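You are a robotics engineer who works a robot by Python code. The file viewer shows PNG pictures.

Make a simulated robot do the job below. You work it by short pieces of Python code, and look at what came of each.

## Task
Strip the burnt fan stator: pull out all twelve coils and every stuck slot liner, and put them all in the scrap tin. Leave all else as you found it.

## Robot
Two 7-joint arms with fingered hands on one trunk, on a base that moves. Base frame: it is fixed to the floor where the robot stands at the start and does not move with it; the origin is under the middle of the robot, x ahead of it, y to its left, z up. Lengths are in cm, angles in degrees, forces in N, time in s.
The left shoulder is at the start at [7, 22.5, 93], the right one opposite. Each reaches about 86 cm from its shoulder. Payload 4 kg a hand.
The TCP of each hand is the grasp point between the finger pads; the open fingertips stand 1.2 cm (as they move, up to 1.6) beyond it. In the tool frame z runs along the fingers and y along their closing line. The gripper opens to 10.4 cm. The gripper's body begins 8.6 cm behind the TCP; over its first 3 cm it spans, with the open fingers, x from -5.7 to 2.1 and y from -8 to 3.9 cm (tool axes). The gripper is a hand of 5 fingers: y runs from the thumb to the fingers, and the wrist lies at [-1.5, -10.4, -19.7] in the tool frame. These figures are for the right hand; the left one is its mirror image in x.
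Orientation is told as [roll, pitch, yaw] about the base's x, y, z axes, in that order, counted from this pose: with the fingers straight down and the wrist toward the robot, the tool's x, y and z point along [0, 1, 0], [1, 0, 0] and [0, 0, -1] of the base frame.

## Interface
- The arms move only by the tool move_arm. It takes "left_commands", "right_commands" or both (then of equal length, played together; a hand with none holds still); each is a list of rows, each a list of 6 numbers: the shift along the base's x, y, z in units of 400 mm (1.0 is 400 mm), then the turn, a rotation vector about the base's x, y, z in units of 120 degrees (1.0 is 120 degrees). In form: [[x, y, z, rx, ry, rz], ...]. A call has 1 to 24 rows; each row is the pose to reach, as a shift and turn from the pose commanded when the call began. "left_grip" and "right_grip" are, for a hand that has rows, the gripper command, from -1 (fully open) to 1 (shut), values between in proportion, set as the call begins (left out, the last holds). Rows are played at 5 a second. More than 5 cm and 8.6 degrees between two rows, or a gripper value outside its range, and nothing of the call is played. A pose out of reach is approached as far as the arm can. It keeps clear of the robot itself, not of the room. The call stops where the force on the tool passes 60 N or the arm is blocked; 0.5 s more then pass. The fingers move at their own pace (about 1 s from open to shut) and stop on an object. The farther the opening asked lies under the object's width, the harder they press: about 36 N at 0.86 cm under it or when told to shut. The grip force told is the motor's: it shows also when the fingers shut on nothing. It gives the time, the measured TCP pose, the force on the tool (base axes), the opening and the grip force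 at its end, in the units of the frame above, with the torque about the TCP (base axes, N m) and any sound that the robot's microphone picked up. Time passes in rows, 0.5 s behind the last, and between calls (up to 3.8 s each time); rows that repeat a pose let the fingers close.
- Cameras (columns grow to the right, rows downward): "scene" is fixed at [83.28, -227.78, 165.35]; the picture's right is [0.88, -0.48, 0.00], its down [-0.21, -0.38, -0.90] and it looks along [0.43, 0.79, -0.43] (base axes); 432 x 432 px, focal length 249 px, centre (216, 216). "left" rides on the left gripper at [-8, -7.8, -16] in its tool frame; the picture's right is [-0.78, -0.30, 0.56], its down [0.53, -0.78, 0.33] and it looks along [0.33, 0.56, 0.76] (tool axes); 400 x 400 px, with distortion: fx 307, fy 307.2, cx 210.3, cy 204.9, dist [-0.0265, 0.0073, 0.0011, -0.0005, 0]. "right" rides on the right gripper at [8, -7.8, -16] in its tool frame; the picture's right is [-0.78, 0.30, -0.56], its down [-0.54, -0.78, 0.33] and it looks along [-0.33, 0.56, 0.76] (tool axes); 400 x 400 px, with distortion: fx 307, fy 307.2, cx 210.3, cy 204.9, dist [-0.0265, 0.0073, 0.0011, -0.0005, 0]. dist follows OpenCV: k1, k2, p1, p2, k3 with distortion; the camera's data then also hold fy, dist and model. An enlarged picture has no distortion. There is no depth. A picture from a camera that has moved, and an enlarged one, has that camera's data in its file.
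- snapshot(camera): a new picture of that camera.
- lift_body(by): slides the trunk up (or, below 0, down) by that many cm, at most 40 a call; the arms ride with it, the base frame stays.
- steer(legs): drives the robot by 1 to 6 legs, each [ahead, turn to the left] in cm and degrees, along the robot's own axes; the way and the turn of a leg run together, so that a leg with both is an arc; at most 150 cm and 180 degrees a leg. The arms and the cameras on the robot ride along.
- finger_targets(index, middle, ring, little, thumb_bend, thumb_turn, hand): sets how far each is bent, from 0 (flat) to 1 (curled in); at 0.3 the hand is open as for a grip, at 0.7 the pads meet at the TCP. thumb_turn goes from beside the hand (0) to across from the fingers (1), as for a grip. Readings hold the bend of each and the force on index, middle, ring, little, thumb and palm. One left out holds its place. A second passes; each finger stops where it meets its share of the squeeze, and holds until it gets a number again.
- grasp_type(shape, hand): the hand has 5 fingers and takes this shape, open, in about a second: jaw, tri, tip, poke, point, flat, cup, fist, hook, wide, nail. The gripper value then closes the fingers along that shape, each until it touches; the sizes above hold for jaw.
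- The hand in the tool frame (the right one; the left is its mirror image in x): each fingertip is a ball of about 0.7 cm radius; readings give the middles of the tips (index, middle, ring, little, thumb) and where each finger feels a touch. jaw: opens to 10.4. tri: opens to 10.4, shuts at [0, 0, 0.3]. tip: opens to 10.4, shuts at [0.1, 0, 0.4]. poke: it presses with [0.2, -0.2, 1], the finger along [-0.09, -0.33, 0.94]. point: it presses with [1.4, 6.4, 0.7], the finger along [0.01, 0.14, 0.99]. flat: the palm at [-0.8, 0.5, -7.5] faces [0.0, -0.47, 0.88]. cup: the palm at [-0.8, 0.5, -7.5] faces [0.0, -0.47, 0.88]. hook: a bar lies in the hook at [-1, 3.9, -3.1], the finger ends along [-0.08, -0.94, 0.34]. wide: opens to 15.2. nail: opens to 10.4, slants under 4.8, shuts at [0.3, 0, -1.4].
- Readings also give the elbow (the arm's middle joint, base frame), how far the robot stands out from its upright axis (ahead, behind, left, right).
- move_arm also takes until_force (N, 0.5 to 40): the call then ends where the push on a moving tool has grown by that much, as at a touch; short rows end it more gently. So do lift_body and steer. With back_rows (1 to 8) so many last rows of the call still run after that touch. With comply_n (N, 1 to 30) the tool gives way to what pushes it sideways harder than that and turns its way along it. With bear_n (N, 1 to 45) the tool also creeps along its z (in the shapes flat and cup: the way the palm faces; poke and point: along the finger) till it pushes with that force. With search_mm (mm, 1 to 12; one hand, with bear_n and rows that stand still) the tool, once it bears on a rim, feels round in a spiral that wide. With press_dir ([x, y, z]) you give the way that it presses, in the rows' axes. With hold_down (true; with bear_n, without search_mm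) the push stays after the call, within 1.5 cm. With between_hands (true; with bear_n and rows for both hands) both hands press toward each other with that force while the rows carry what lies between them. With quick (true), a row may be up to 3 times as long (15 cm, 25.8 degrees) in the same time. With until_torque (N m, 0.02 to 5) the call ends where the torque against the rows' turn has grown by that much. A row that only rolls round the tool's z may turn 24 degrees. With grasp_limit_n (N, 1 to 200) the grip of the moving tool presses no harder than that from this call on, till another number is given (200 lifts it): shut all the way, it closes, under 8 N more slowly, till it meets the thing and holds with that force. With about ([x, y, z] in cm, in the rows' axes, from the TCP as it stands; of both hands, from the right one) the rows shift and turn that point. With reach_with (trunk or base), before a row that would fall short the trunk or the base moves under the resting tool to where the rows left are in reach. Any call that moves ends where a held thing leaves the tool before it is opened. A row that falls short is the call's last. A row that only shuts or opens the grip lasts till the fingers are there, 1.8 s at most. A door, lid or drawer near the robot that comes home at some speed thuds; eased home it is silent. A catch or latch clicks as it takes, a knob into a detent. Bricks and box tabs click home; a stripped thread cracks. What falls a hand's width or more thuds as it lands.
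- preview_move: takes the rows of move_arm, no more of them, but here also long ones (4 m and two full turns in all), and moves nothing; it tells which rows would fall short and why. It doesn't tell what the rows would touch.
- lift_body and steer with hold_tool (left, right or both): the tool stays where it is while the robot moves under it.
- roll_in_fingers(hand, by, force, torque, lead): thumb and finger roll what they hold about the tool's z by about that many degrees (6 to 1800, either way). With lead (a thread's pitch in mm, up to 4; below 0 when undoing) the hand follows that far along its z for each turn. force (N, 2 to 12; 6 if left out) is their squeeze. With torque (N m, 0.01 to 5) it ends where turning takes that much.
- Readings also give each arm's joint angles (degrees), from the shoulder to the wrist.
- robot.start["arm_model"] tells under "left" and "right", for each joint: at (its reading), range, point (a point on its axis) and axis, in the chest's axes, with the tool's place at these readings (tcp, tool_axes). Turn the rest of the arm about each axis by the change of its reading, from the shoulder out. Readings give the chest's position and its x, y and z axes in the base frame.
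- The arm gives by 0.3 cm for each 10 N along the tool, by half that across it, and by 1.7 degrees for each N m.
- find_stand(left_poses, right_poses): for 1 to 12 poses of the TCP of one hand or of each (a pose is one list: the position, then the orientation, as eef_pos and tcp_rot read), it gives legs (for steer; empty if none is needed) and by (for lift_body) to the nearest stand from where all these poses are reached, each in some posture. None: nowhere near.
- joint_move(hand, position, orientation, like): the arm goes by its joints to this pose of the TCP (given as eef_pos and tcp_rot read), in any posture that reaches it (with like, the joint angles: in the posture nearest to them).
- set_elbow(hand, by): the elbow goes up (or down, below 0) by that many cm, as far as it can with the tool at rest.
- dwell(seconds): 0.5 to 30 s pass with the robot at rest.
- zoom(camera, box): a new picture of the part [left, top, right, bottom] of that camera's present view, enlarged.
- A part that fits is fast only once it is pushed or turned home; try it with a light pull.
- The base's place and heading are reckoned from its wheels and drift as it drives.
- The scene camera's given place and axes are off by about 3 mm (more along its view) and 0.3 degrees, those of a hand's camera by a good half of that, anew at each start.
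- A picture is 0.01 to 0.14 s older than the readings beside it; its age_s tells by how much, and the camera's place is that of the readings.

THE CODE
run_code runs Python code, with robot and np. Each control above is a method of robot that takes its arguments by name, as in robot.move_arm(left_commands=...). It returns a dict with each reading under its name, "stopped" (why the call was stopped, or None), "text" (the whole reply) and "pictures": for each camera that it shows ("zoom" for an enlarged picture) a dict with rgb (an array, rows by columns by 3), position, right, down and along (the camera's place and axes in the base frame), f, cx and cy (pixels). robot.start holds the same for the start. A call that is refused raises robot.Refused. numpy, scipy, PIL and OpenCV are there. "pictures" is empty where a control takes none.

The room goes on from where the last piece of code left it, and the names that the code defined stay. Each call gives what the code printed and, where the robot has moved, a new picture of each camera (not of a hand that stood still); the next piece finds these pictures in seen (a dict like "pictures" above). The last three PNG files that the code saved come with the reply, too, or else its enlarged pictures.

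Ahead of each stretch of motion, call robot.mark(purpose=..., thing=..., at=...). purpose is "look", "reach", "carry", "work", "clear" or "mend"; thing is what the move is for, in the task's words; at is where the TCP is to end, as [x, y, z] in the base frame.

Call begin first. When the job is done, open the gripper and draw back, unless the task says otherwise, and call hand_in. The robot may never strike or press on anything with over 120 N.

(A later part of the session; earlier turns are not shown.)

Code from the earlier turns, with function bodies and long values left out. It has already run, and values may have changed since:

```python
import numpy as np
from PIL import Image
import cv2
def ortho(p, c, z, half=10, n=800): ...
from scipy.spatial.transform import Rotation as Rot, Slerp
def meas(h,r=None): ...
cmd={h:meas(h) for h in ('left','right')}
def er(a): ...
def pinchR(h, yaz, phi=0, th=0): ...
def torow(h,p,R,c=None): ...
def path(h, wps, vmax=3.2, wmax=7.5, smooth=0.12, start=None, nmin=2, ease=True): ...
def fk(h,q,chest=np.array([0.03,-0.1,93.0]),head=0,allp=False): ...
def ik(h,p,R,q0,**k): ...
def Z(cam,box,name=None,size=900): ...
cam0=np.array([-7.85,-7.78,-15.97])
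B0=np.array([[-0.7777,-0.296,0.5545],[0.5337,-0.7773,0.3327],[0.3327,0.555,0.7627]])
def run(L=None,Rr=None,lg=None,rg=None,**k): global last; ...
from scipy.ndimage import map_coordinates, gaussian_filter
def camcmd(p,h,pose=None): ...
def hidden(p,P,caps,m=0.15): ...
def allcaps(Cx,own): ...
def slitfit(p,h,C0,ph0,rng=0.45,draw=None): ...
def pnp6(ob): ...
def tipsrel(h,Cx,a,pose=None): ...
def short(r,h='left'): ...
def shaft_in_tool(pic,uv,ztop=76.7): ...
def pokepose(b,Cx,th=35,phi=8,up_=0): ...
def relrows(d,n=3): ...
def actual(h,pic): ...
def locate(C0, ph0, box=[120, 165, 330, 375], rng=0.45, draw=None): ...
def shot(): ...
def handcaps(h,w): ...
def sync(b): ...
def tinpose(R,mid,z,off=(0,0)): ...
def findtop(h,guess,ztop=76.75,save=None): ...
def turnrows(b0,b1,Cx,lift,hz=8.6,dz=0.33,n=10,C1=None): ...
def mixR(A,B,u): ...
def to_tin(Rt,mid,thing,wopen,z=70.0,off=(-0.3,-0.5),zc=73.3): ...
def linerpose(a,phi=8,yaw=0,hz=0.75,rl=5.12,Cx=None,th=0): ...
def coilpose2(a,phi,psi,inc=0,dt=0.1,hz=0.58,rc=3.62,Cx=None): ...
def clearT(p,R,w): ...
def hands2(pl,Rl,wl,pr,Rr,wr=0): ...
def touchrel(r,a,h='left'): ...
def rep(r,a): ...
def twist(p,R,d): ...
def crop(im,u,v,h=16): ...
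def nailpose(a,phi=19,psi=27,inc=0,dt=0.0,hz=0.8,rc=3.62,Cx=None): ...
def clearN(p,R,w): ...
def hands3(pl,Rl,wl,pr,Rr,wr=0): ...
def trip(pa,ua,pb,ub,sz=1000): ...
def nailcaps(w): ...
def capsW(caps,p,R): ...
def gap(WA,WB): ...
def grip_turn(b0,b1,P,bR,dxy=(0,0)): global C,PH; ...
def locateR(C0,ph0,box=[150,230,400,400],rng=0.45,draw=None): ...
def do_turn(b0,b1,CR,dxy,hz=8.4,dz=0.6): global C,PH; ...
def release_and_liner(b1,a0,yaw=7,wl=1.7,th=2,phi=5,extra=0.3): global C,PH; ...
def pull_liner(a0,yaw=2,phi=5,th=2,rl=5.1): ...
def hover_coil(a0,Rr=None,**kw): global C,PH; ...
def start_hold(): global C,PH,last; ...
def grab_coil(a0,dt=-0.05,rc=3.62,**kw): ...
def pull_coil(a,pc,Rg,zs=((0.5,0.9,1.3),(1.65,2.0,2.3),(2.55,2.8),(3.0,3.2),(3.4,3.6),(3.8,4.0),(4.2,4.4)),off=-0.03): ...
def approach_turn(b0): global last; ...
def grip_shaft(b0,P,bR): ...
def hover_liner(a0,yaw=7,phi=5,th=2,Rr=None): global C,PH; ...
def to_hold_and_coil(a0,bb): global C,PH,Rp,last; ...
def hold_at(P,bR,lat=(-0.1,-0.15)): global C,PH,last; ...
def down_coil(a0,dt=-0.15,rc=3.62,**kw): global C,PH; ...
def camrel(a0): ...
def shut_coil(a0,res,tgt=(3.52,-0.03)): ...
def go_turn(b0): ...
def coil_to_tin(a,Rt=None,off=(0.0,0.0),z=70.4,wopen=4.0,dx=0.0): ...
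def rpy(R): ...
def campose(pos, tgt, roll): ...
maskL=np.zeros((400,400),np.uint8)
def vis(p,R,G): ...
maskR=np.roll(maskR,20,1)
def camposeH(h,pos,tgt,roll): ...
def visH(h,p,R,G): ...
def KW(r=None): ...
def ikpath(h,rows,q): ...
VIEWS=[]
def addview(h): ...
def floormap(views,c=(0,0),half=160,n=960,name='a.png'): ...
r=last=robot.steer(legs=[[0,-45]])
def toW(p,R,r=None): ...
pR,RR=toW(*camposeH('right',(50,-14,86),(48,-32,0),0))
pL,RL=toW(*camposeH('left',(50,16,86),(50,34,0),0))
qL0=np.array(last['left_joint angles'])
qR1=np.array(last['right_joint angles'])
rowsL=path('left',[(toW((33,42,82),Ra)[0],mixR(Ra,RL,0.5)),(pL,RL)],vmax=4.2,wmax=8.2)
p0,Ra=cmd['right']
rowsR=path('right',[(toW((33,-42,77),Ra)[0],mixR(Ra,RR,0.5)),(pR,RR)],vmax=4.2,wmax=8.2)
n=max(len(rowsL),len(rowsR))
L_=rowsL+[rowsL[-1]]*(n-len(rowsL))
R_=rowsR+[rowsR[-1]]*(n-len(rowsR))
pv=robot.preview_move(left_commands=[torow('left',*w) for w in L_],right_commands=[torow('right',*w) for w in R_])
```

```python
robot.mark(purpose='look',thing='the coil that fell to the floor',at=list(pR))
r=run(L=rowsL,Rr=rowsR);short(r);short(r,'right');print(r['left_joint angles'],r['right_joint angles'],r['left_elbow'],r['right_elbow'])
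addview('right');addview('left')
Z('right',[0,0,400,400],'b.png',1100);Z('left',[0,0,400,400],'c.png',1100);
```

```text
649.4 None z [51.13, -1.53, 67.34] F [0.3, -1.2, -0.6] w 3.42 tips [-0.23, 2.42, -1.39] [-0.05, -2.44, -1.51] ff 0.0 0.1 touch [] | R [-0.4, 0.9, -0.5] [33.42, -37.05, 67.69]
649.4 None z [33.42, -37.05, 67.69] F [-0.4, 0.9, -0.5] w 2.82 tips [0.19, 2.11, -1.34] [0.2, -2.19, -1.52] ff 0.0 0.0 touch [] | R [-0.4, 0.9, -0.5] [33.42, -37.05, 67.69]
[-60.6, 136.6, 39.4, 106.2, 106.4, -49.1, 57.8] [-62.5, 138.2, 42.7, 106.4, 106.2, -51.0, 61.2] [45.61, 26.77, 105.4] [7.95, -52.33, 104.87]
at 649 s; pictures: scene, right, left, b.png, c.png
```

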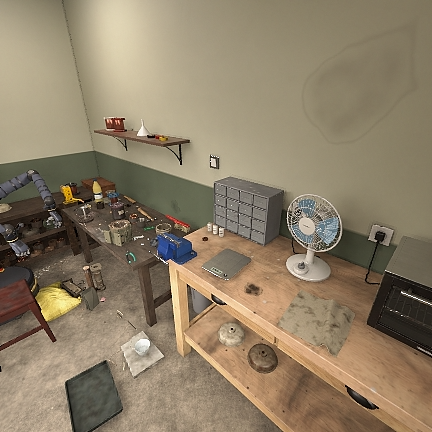

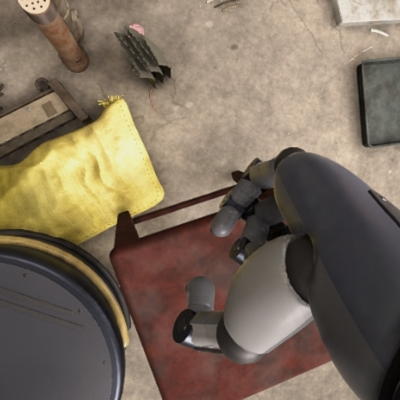

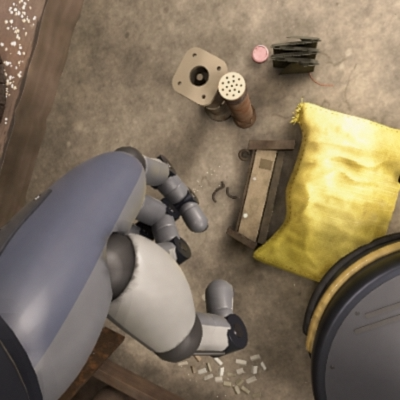

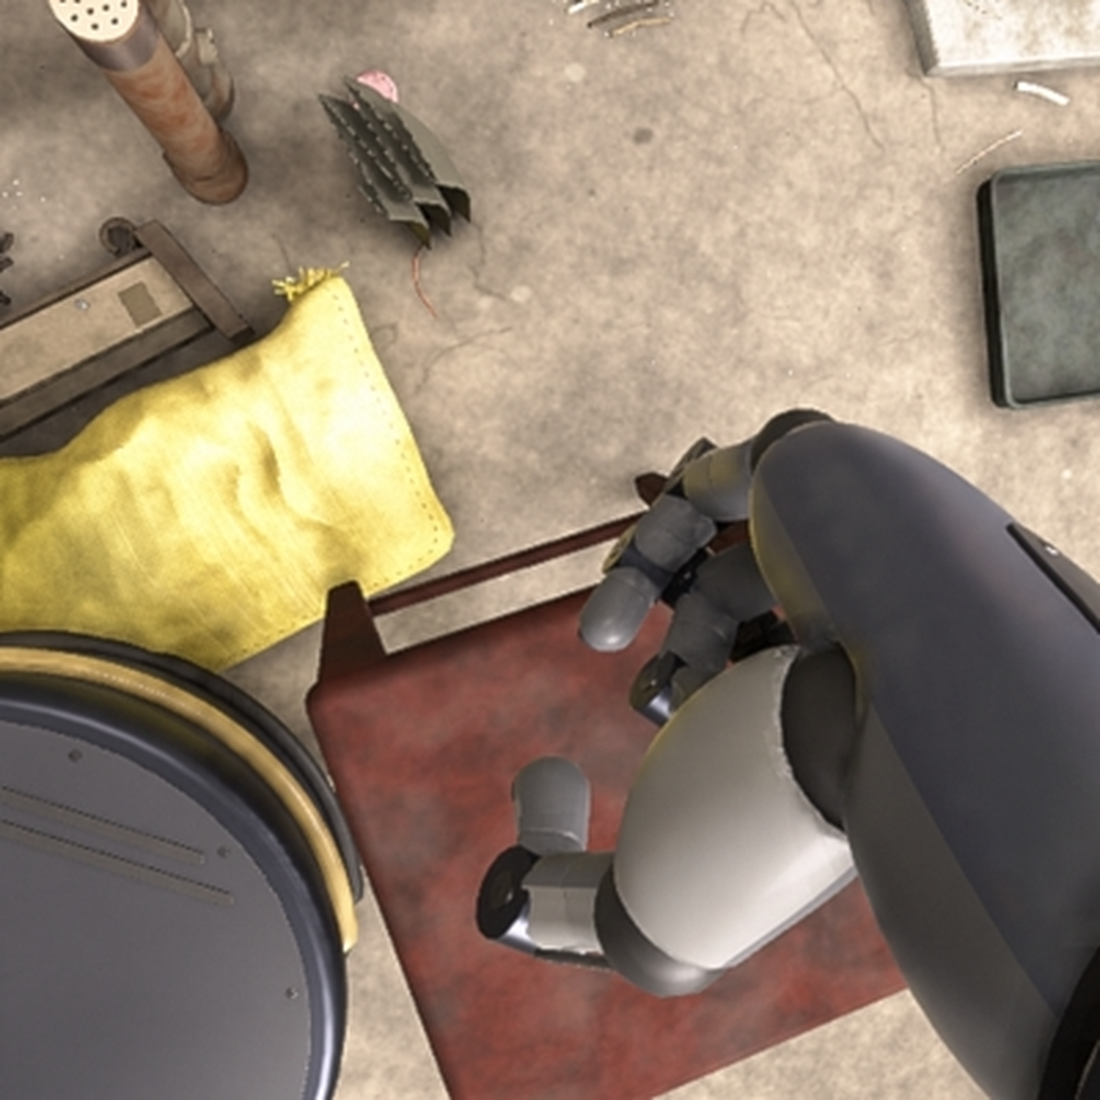

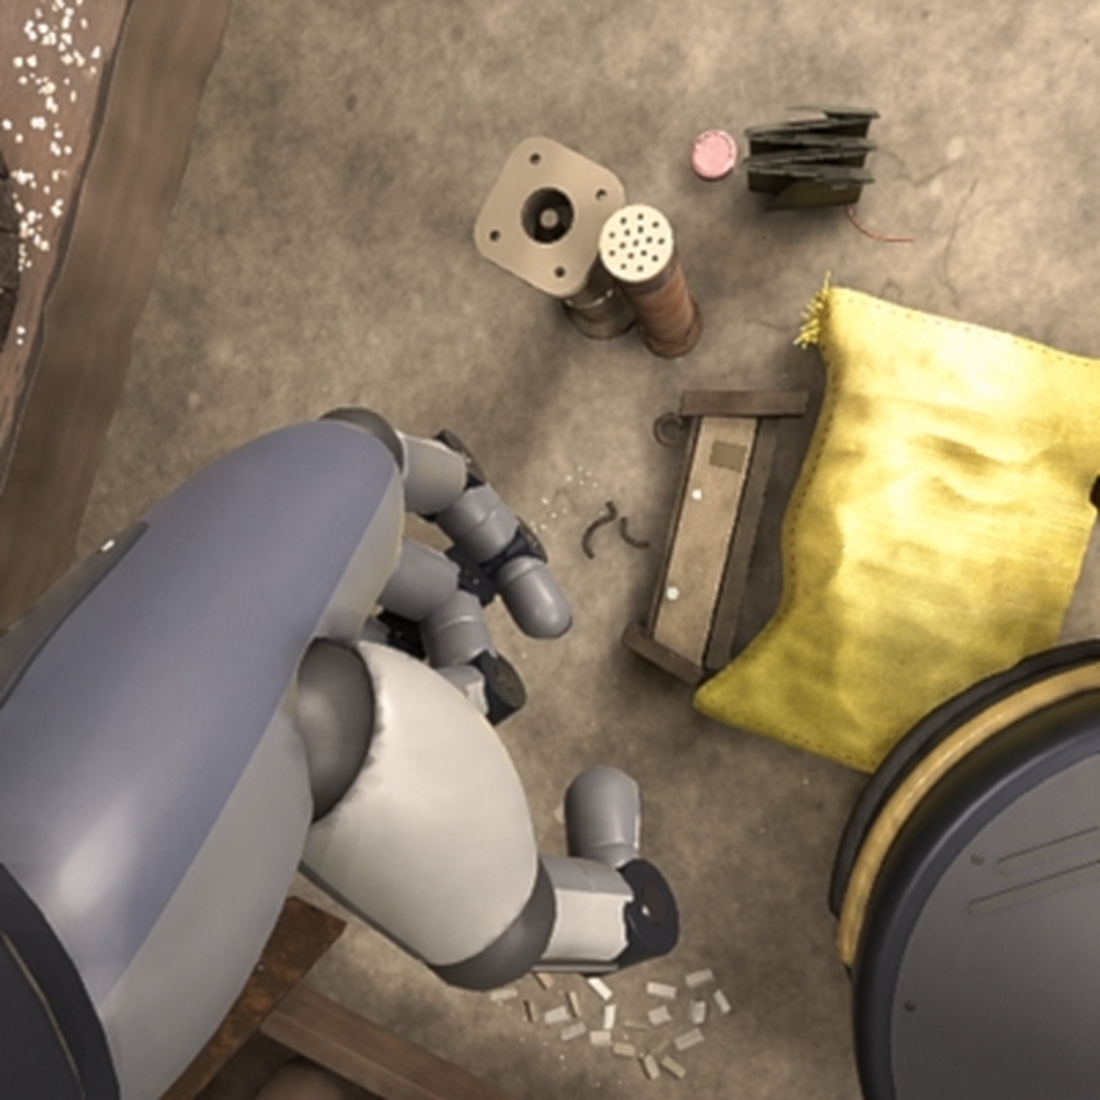

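```python
robot.mark(purpose='look',thing='the coil that fell to the floor',at=[0,-22,67])
r=last=robot.steer(legs=[[0,45],[-50,0]]);print(r['stopped'],r.get('heard'),r['t'],r['robot x, y, heading'],r['left_eef_pos'],r['right_eef_pos'])
addview('right');addview('left')
Z('right',[0,0,400,400],'b.png',1100);Z('left',[0,0,400,400],'c.png',1100);Z('scene',[0,230,110,340],'a.png',1100);
```

```text
None None 654.5 [-48.55, -18.07, 20.2] [-11.31, 17.86, 67.29] [1.94, -19.47, 67.55]
at 654 s; pictures: scene, right, left, b.png, c.png, a.png
```

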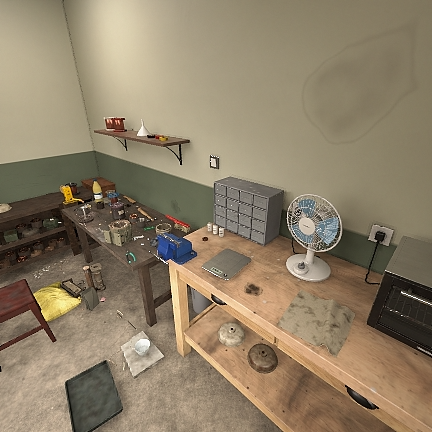

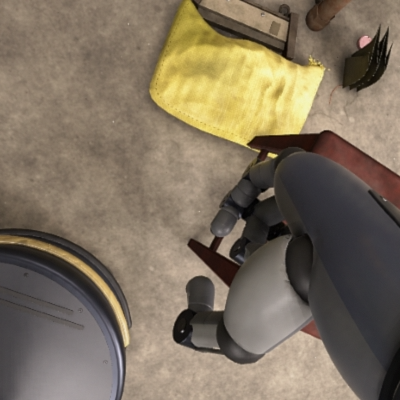

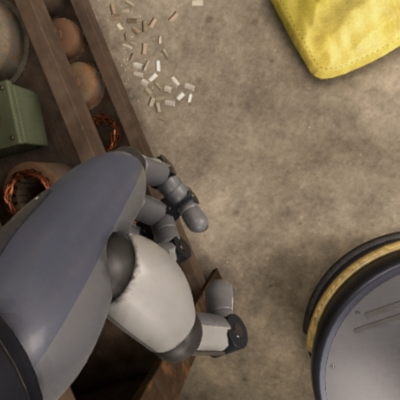

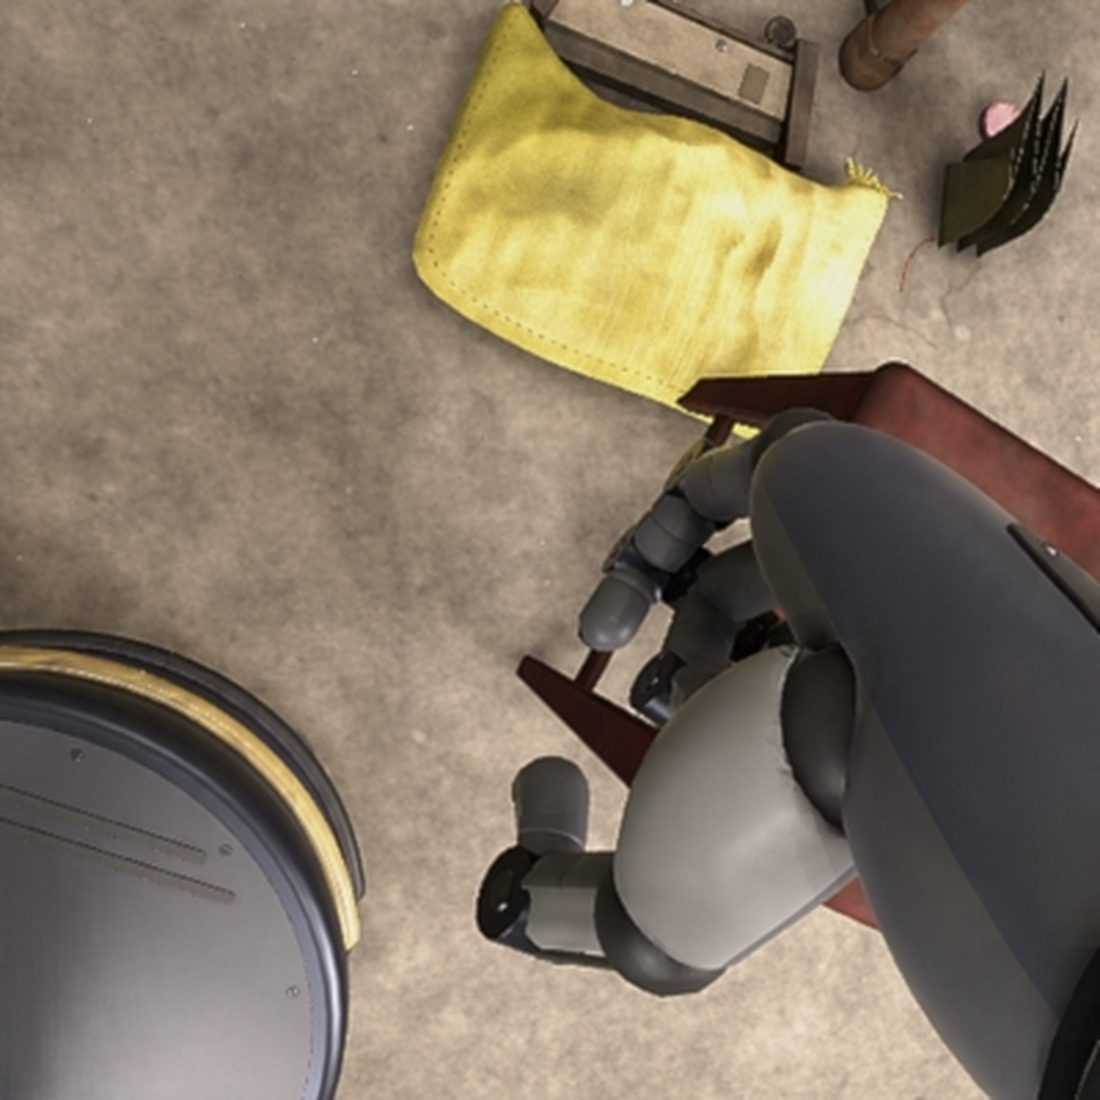

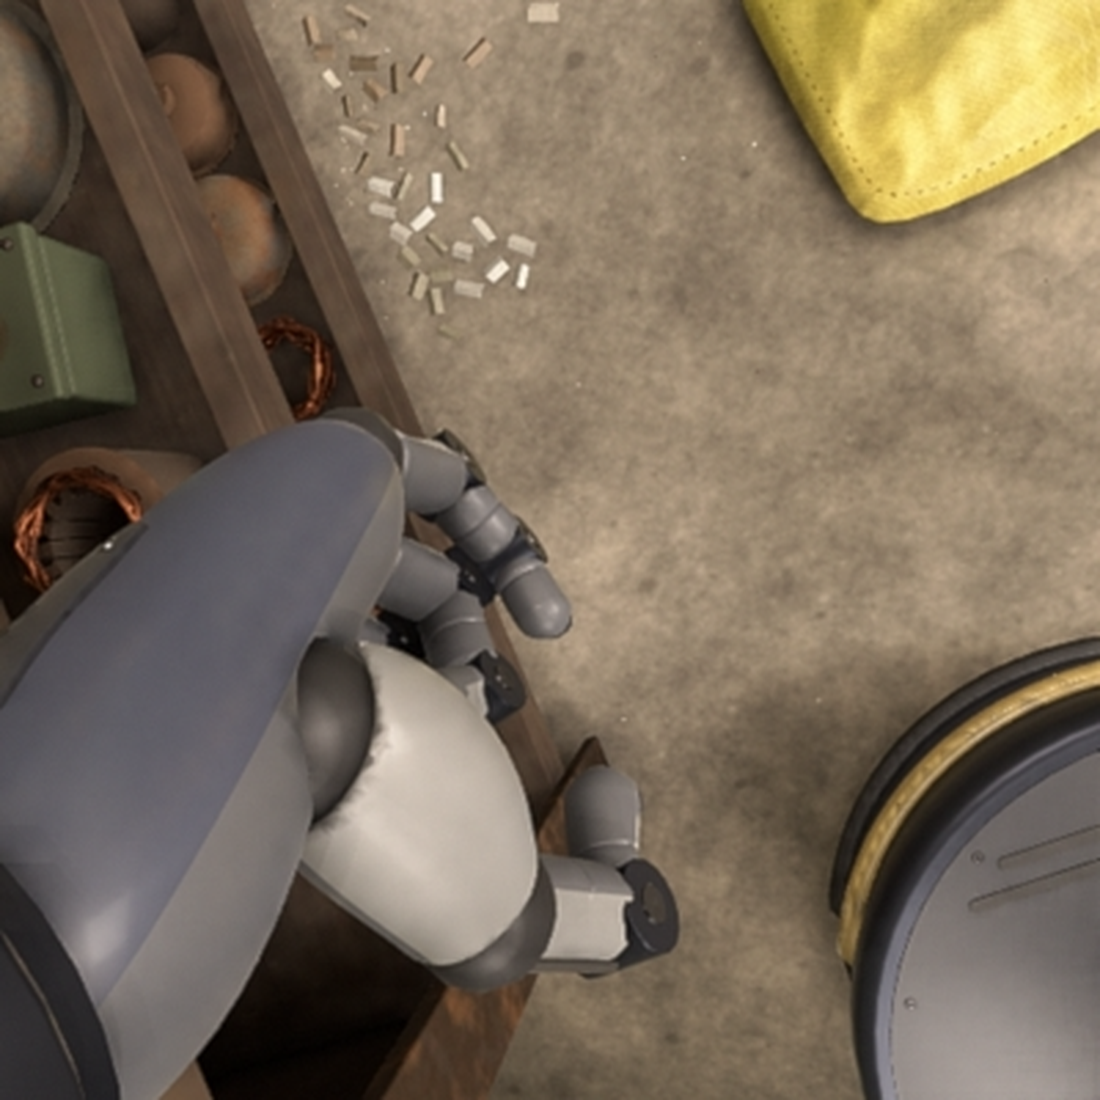

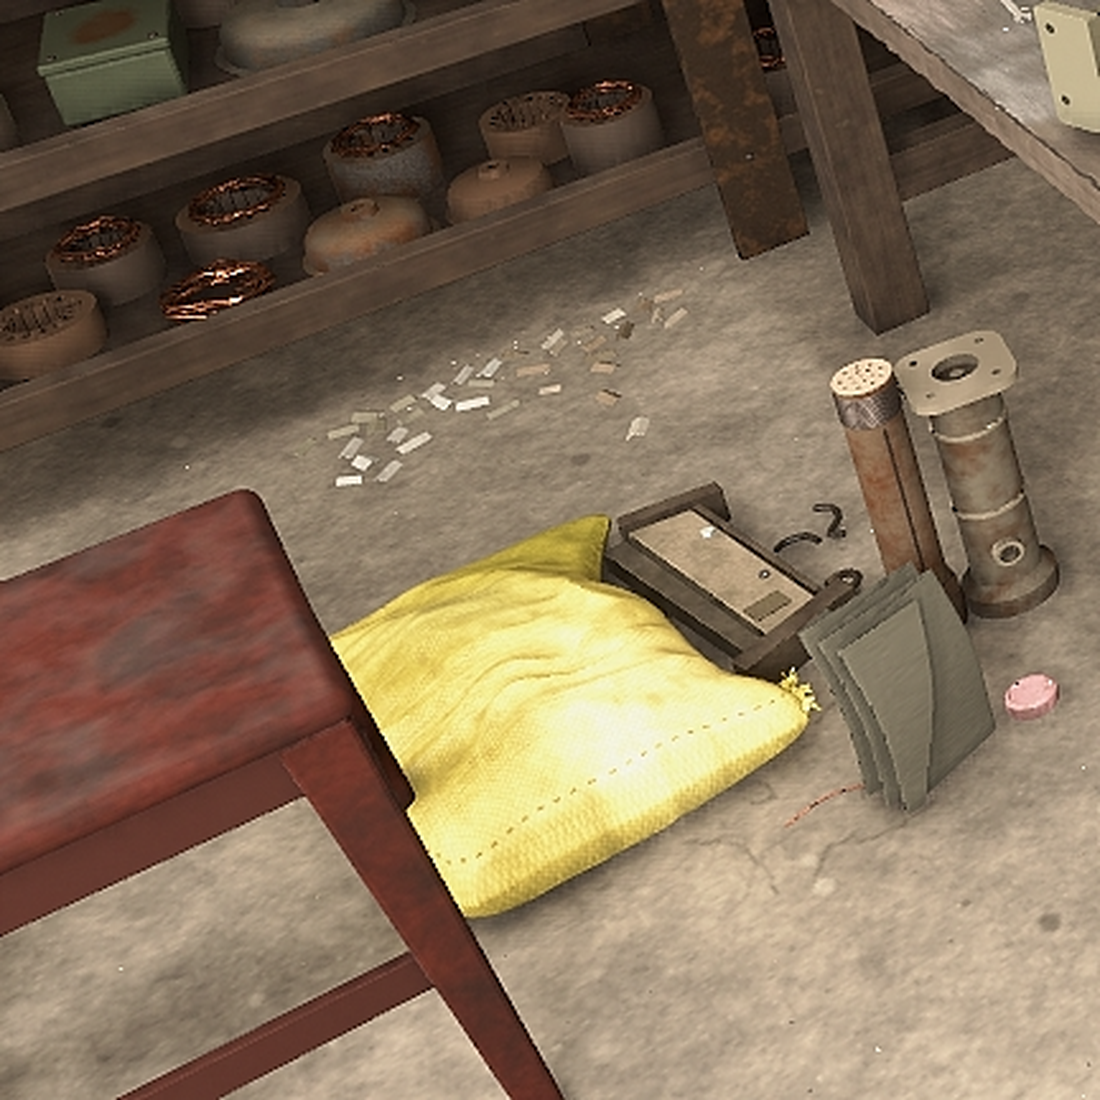

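```python
pA,pB=VIEWS[4][1],VIEWS[5][1]
cS=np.array([38,-8,0]);zs=np.arange(-1,16,0.5);n=280;half=35;sc=[]
for z in zs:
    A=ortho(pA,cS,z,half,n).astype(float).mean(2);B=ortho(pB,cS,z,half,n).astype(float).mean(2)
    A=gaussian_filter(A,0.7)-gaussian_filter(A,4);B=gaussian_filter(B,0.7)-gaussian_filter(B,4)
    sc.append(gaussian_filter(A*B,7)/np.sqrt(gaussian_filter(A*A,7)*gaussian_filter(B*B,7)+1e-6))
sc=np.array(sc);H=zs[sc.argmax(0)];Q=sc.max(0)
o=ortho(pB,cS,3,half,980).copy()
for i in range(10,n,20):
    for j in range(10,n,20):
        if Q[i,j]>0.55: cv2.putText(o,'%.0f'%H[i,j],(int(j*3.5)-8,int(i*3.5)+5),0,0.6,(0,0,255),2)
for k in range(0,981,140):
    cv2.line(o,(k,0),(k,979),(0,255,0),1);cv2.line(o,(0,k),(979,k),(0,255,0),1);cv2.putText(o,'y%d'%(cS[1]+half-k/14),(k+2,14),0,0.5,(255,255,255),1);cv2.putText(o,'x%d'%(cS[0]+half-k/14),(2,k-3),0,0.5,(255,255,255),1)
Image.fromarray(o).save('a.png')
o=ortho(VIEWS[6][1],cS,3,half,980).copy()
for k in range(0,981,140):
    cv2.line(o,(k,0),(k,979),(0,255,0),1);cv2.line(o,(0,k),(979,k),(0,255,0),1)
Image.fromarray(o).save('b.png')
```

```text
at 654 s; pictures: a.png, b.png
```

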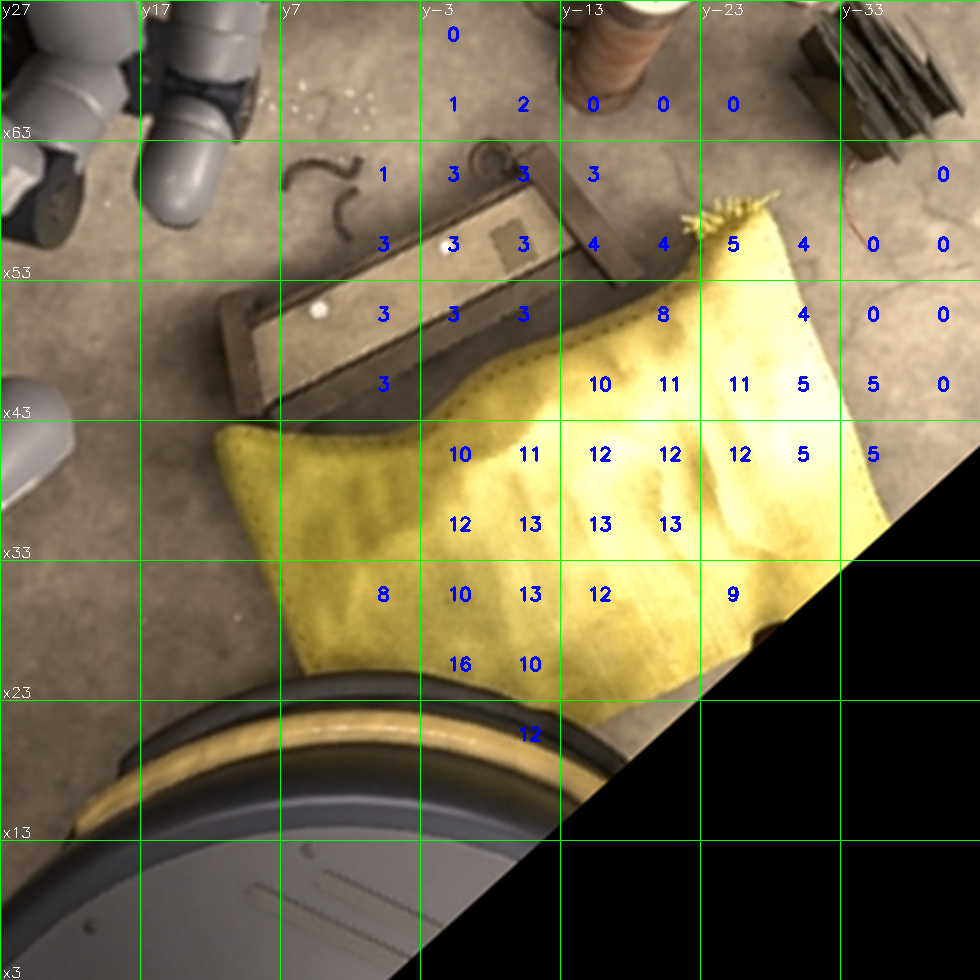

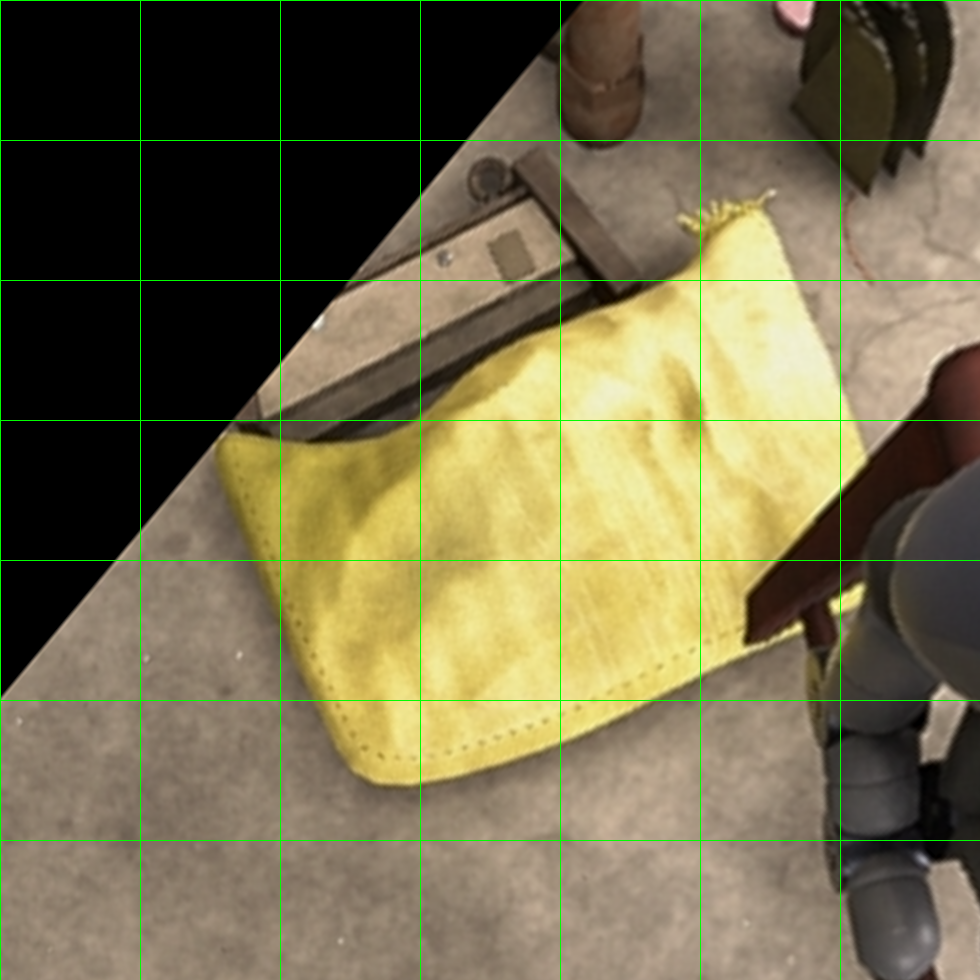

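```python
def lowpose(cam,az,el=4,roll=0):
    al=np.array([np.cos(np.radians(el))*np.cos(np.radians(az)),np.cos(np.radians(el))*np.sin(np.radians(az)),np.sin(np.radians(el))])
    rt=np.array([0,0,-1.]);rt=rt-(rt@al)*al;rt/=np.linalg.norm(rt);rt=Rot.from_rotvec(al*np.radians(roll)).apply(rt);dn=np.cross(al,rt)
    R=np.stack([rt,dn,al],1)@B0;U,_,V=np.linalg.svd(R);R=U@V
    return np.array(cam,float)-R@cam0,R
qL0=np.array(last['left_joint angles'])
p,R=lowpose((24,-4,4.8),-35)
print(np.linalg.det(R),p.round(1),sorted([(round(float(min((p+R@a_)[2],(p+R@b_)[2])-r_),1),i) for i,(a_,b_,r_) in enumerate(nailcaps(3.4))])[:5])
for bx,hd in (((-20,-7.6),20),((-14,-5.4),20),((-20,-7.6),0),((-14,-5.4),0)):
  for az in (-50,-35,-10,20):
    p,R=lowpose((24,-4,4.8),az)
    for qq in (qL0,np.array([40,20,-60,50,60,-30,0.])):
        q,e=ik('left',p,R,qq,chest=np.array([bx[0],bx[1],52.]),head=hd);P_,_,pts=fk('left',q,chest=np.array([bx[0],bx[1],52.]),head=hd,allp=True)
        print(bx,hd,az,q.round(0),round(e,2),'elbow',pts[3].round(0),'wrist',pts[5].round(0))
```

```text
1.0000000000000013 [ 41.6 -12.1   5.7] [(2.5, 22), (3.8, 6), (3.9, 5), (4.3, 7), (4.7, 4)]
(-20, -7.6) 20 -50 [-65. 146.  40. 122.  83.  15. -48.] 37.92 elbow [-3. 41. 62.] wrist [11. 22. 42.]
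(-20, -7.6) 20 -50 [  49.  -19. -106.   20.   17.   38.   -9.] 0.01 elbow [ 5. 12. 32.] wrist [27.  1. 13.]
(-20, -7.6) 20 -35 [-65. 146.  39. 120. 102.  16. -59.] 36.68 elbow [-3. 41. 62.] wrist [12. 23. 42.]
(-20, -7.6) 20 -35 [ 46. -12. -93.  33.  25.  22. -26.] 0.0 elbow [ 3. 15. 30.] wrist [26.  2. 13.]
(-20, -7.6) 20 -10 [-65. 146.  36. 118. -49. -20. 105.] 33.79 elbow [-3. 41. 62.] wrist [13. 24. 41.]
(-20, -7.6) 20 -10 [ 26. -13. -44.  46.  15.   5. -60.] 0.0 elbow [-4. 13. 24.] wrist [23.  2. 13.]
(-20, -7.6) 20 20 [-65. 146.  33. 118. -22. -29.  95.] 29.97 elbow [-3. 41. 62.] wrist [12. 25. 40.]
(-20, -7.6) 20 20 [ 44.  -3. -95.  55. -43. -56.  60.] 0.0 elbow [ 1. 20. 28.] wrist [20.  1. 13.]
(-14, -5.4) 20 -50 [-65. 146.  39. 127.  87.  15. -53.] 36.83 elbow [ 3. 43. 62.] wrist [15. 23. 42.]
(-14, -5.4) 20 -50 [  46.   -7. -101.   49.   21.   21.  -24.] 0.0 elbow [ 9. 20. 29.] wrist [27.  1. 13.]
(-14, -5.4) 20 -35 [-65. 146.  38. 125. 106.  17. -65.] 35.41 elbow [ 3. 43. 62.] wrist [16. 24. 42.]
(-14, -5.4) 20 -35 [ 36.  -4. -82.  55.  23.  10. -40.] 0.0 elbow [ 5. 21. 26.] wrist [26.  2. 13.]
(-14, -5.4) 20 -10 [-65. 146.  35. 123. 133.  22. -79.] 32.37 elbow [ 3. 43. 62.] wrist [16. 25. 41.]
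(-14, -5.4) 20 -10 [ 12. -12. -40.  62.   1.  -1. -57.] 0.0 elbow [-5. 13. 21.] wrist [23.  2. 13.]
(-14, -5.4) 20 20 [-65. 146.  32. 124. -21. -33.  93.] 28.74 elbow [ 3. 44. 62.] wrist [15. 26. 39.]
(-14, -5.4) 20 20 [ 38.   2. -94.  68. -47. -64.  53.] 0.0 elbow [ 4. 24. 26.] wrist [20.  1. 13.]
(-20, -7.6) 0 -50 [-65. 146.  30. 115. 100.  21. -57.] 26.79 elbow [13. 33. 62.] wrist [22. 14. 39.]
(-20, -7.6) 0 -50 [ 44.  15. -86.  59.  24.  19. -28.] 0.0 elbow [10. 21. 29.] wrist [27.  1. 13.]
(-20, -7.6) 0 -35 [-65. 146.  28. 114. 118.  23. -66.] 25.55 elbow [13. 33. 62.] wrist [23. 15. 38.]
(-20, -7.6) 0 -35 [ 32.  14. -64.  64.  24.   8. -42.] 0.0 elbow [ 5. 21. 25.] wrist [26.  2. 13.]
(-20, -7.6) 0 -10 [-65. 146.  25. 113. -37. -30. 104.] 23.22 elbow [13. 33. 62.] wrist [23. 17. 37.]
(-20, -7.6) 0 -10 [ 11.  -1. -23.  71.   0.  -3. -52.] 0.0 elbow [-5. 13. 20.] wrist [23.  2. 13.]
(-20, -7.6) 0 20 [-65. 146.  21. 116. -10. -43.  99.] 20.93 elbow [13. 33. 62.] wrist [21. 18. 36.]
(-20, -7.6) 0 20 [ 35.  21. -81.  76. -45. -66.  55.] 0.0 elbow [ 5. 25. 26.] wrist [20.  1. 13.]
(-14, -5.4) 0 -50 [-65. 146.  30. 121. 105.  21. -63.] 26.59 elbow [19. 35. 62.] wrist [26. 16. 39.]
(-14, -5.4) 0 -50 [ 34.  17. -78.  72.  23.  10. -38.] 0.0 elbow [12. 25. 26.] wrist [27.  1. 13.]
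(-14, -5.4) 0 -35 [-65. 146.  28. 119. 121.  24. -71.] 25.21 elbow [19. 35. 62.] wrist [26. 16. 38.]
(-14, -5.4) 0 -35 [ 19.  13. -55.  76.  15.   1. -46.] 0.0 elbow [ 5. 23. 22.] wrist [26.  2. 13.]
(-14, -5.4) 0 -10 [-65. 146.  24. 119. -35. -32. 100.] 22.85 elbow [19. 35. 62.] wrist [26. 18. 37.]
(-14, -5.4) 0 -10 [  0.  -5. -21.  81.  -5.  -4. -54.] 0.0 elbow [-5. 14. 19.] wrist [23.  2. 13.]
(-14, -5.4) 0 20 [-65. 146.  21. 123.  -9. -47.  98.] 20.9 elbow [19. 35. 62.] wrist [23. 19. 36.]
(-14, -5.4) 0 20 [ 30.  21. -83.  84. -48. -74.  52.] 0.0 elbow [ 9. 27. 25.] wrist [20.  1. 13.]
at 654 s; pictures: none, as the robot has not moved
```

```python
dF=np.r_[33*er(20.2)[:2],0]
pT,RT=lowpose((24,-4,4.8),-33)
pRdy=pT+[0,0,16]-dF+[0,0,40]
qa,e=ik('left',pRdy,RT,np.array([46,0,-90,45,25,20,-26.]),**KW());print(pRdy,qa.round(0),e,fk('left',qa,allp=True,**KW())[2].round(0))
pr_,Rr2=toW((56,-25,92),pinchR('right',0,0,20))
qb,e=ik('right',pr_,Rr2,np.array([95,15,-50,70,50,-60,30.]),**KW());print(pr_,qb.round(0),e);pts=fk('right',qb,allp=True,**KW())[2];print(pts.round(0),(pts+dF-[0,0,40]).round(0))
print(last['left_joint angles'],last['right_joint angles'],last['left_elbow'],last['right_elbow'])
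```

```text
[ 10.92336874 -22.89332309  61.6844554 ] [ 46.   2. -77.  76.  17. -10. -27.] 0.0012089051757604513 [[-47.  -1.  95.]
 [-49.   6.  95.]
 [-43.   8.  88.]
 [-26.  13.  72.]
 [-19.   7.  70.]
 [ -5. -10.  69.]
 [ -2. -13.  68.]]
[ 12.63806425 -22.19562643  92.        ] [ 79.  60. -51. 123.  52. -85.  53.] 0.0011051837545224207
[[-36. -30.  95.]
 [-34. -37.  95.]
 [-26. -43.  94.]
 [ -7. -56.  92.]
 [ -4. -48.  97.]
 [ -2. -29. 107.]
 [  2. -28. 104.]] [[ -5. -19.  55.]
 [ -3. -25.  55.]
 [  5. -31.  54.]
 [ 24. -45.  52.]
 [ 27. -37.  57.]
 [ 29. -18.  67.]
 [ 33. -16.  64.]]
[-60.5, 136.5, 39.4, 106.1, 106.6, -49.2, 57.5] [-62.6, 138.4, 42.8, 106.3, 106.4, -51.0, 61.2] [-35.48, 33.97, 105.46] [-4.59, -48.2, 104.67]
at 654 s; pictures: none, as the robot has not moved
```

```python
cmd['right']=meas('right');cmd['left']=meas('left');p0,Ra=cmd['right']
for tgt,R_ in (((52,-22,92),pinchR('right',20,0,0)),((60,-22,95),pinchR('right',20,0,15))):
    pr_=toW(tgt,Ra)[0];rowsR=path('right',[(pr_,R_)],vmax=4);q,w=ikpath('right',rowsR,np.array(last['right_joint angles']));pts=fk('right',q,allp=True,**KW())[2]
    print(len(rowsR),q.round(0),round(w,2),(pts+dF-[0,0,40]).round(0)[[3,5]],robot.preview_move(right_commands=[torow('right',*w) for w in rowsR])['text'][:80])
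```

```text
8 [-30. 132.  48. 115.  94. -62.  60.] 0.0 [[ 17. -43.  74.]
 [ 30. -14.  72.]] every row is in reach
right fingertips at the last pose, as now bent (base frame
10 [-33. 135.  47. 108.  79. -51.  66.] 0.0 [[ 19. -41.  74.]
 [ 33. -13.  71.]] every row is in reach
right fingertips at the last pose, as now bent (base frame
at 654 s; pictures: scene
```

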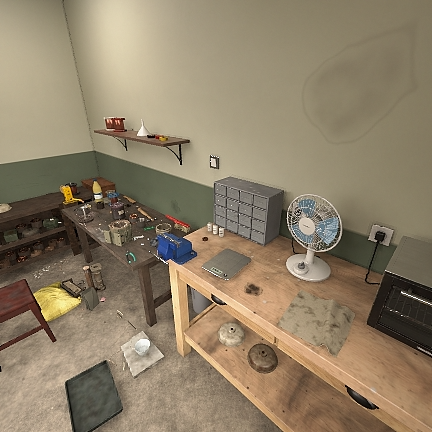

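```python
qL0=np.array(last['left_joint angles'])
for s in np.linspace(0,1,9):
    P_,R_,pts=fk('left',qL0+(qa-qL0)*s,allp=True,**KW());dist=lambda v:round(float((v[0]+31)*0.313-(v[1]-31)*0.95),0)
    print(round(s,2),'elbow',pts[3].round(0),dist(pts[3]),'wrist',pts[5].round(0),dist(pts[5]),'tcp',P_.round(0),dist(P_))
pr_=toW((52,-22,92),Ra)[0];rowsR=path('right',[(pr_,Ra)],vmax=4);print(ikpath('right',rowsR,np.array(last['right_joint angles'])),robot.preview_move(right_commands=[torow('right',*w) for w in rowsR])['text'][:80])
```

```text
0.0 elbow [-36.  34. 106.] -4.0 wrist [-12.  23.  89.] 14.0 tcp [-11.  18.  67.] 19.0
0.12 elbow [-46.  37. 105.] -10.0 wrist [-19.  36.  90.] -1.0 tcp [-14.  35.  69.] 2.0
0.25 elbow [-55.  38. 100.] -14.0 wrist [-27.  44.  87.] -11.0 tcp [-20.  45.  66.] -10.0
0.38 elbow [-60.  37.  92.] -15.0 wrist [-33.  46.  79.] -15.0 tcp [-24.  48.  58.] -14.0
0.5 elbow [-59.  35.  82.] -12.0 wrist [-33.  42.  69.] -11.0 tcp [-22.  43.  49.] -9.0
0.62 elbow [-54.  31.  74.] -7.0 wrist [-26.  33.  61.] -0.0 tcp [-14.  31.  43.] 5.0
0.75 elbow [-46.  26.  69.] 0.0 wrist [-17.  20.  59.] 15.0 tcp [-2. 15. 43.] 24.0
0.88 elbow [-35.  20.  68.] 9.0 wrist [-9.  6. 62.] 31.0 tcp [ 8. -3. 50.] 45.0
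1.0 elbow [-26.  13.  72.] 18.0 wrist [ -5. -10.  69.] 47.0 tcp [ 11. -23.  62.] 64.0
(array([-45.29570903, 139.99093094,  54.34714877,  83.8478767 ,
       126.90606259, -84.22180162,  43.73073796]), np.float64(0.00016698947174060267)) every row is in reach
right fingertips at the last pose, as now bent (base frame
at 654 s; pictures: scene
```

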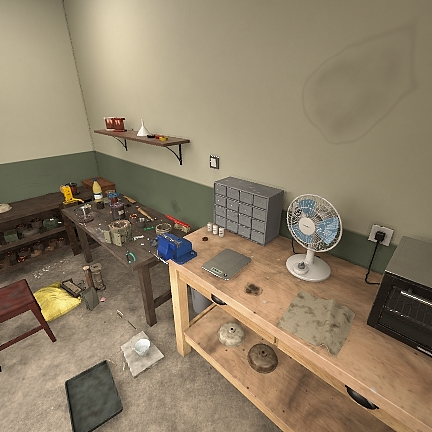

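```python
p0,Ra=cmd['right'];pr_=toW((52,-28,92),Ra)[0];rowsR=path('right',[(pr_,Ra)],vmax=4)
p0,Ra=cmd['left'];Rm=mixR(Ra,RT,0.35);rowsL=path('left',[(np.array([-8,12,92.]),Rm)],vmax=4)
n=max(len(rowsL),len(rowsR));L_=rowsL+[rowsL[-1]]*(n-len(rowsL));R_=rowsR+[rowsR[-1]]*(n-len(rowsR))
pv=robot.preview_move(left_commands=[torow('left',*w) for w in L_],right_commands=[torow('right',*w) for w in R_]);print(n,pv['text'][:100])
assert 'every row' in pv['text']
robot.mark(purpose='look',thing='the coil that fell to the floor, under the sack',at=list(pT))
r=run(L=rowsL,Rr=rowsR);short(r);print(r['left_joint angles'],r['left_elbow'],r['right_elbow'])
pJ=np.array([2,-2,90.]);qj,e=ik('left',pJ,RT,np.array([70,20,-70,90,20,-30,-20.]),**KW());print(qj.round(0),e)
qL0=np.array(last['left_joint angles'])
for s in np.linspace(0,1,7):
    P_,R_,pts=fk('left',qL0+(qj-qL0)*s,allp=True,**KW());print(round(s,2),'elbow',pts[3].round(0),dist(pts[3]),'wrist',pts[5].round(0),dist(pts[5]),'tcp',P_.round(0),dist(P_))
```

```text
9 every row is in reach
left fingertips at the last pose, as now bent (base frame): [[-5.6, 11.4, 93.5
656.8 None z [-7.93, 12.11, 92.15] F [0.8, 0.4, -0.1] w 3.42 tips [-0.23, 2.42, -1.39] [-0.05, -2.44, -1.51] ff 0.0 0.1 touch [] | R [-0.2, 0.1, -0.7] [9.6, -26.35, 92.2]
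[-33.6, 133.5, 55.0, 116.8, 105.6, -53.5, 36.7] [-43.71, 31.84, 113.93] [-9.71, -51.3, 111.35]
[ 79.  44. -71. 120.  69. -27. -35.] 0.002693268300401077
0.0 elbow [-44.  32. 114.] -5.0 wrist [-18.  15. 112.] 19.0 tcp [-8. 12. 92.] 25.0
0.17 elbow [-53.  34. 110.] -10.0 wrist [-24.  26. 112.] 7.0 tcp [-10.  25.  94.] 12.0
0.33 elbow [-59.  36. 103.] -14.0 wrist [-28.  33. 108.] -1.0 tcp [-12.  33.  93.] 4.0
0.5 elbow [-59.  37.  94.] -15.0 wrist [-29.  35. 102.] -3.0 tcp [-10.  33.  89.] 5.0
0.67 elbow [-53.  38.  88.] -13.0 wrist [-24.  31.  97.] 2.0 tcp [-5. 26. 87.] 13.0
0.83 elbow [-43.  37.  87.] -10.0 wrist [-18.  23.  96.] 12.0 tcp [ 1. 13. 88.] 27.0
1.0 elbow [-34.  34.  90.] -4.0 wrist [-14.  11.  98.] 24.0 tcp [ 2. -2. 90.] 42.0
at 657 s; pictures: scene, right, left
```

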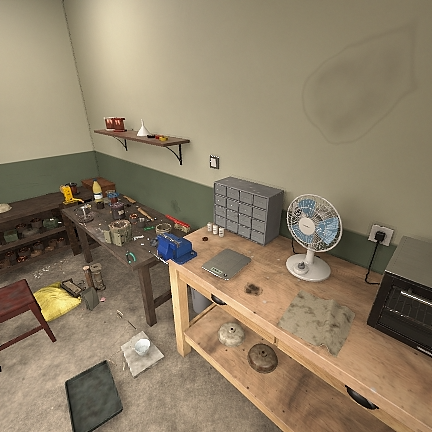

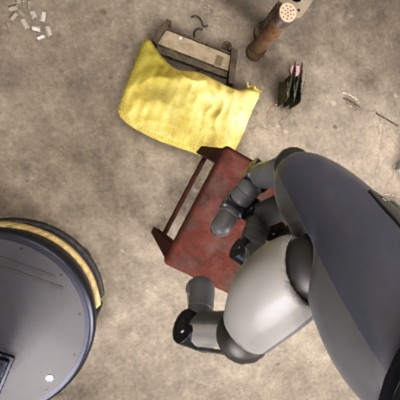

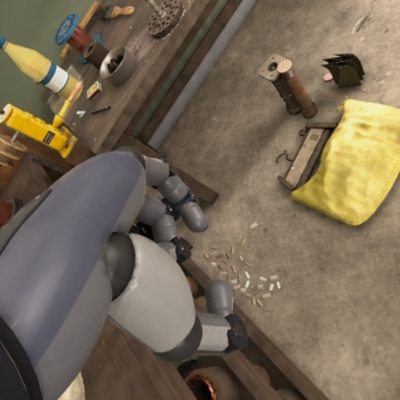

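```python
Z('left',[140,0,300,160],'a.png',1000);Z('left',[130,110,290,270],'b.png',1000);Z('left',[250,0,400,150],'c.png',1000);
```

```text
at 657 s; pictures: a.png, b.png, c.png
```

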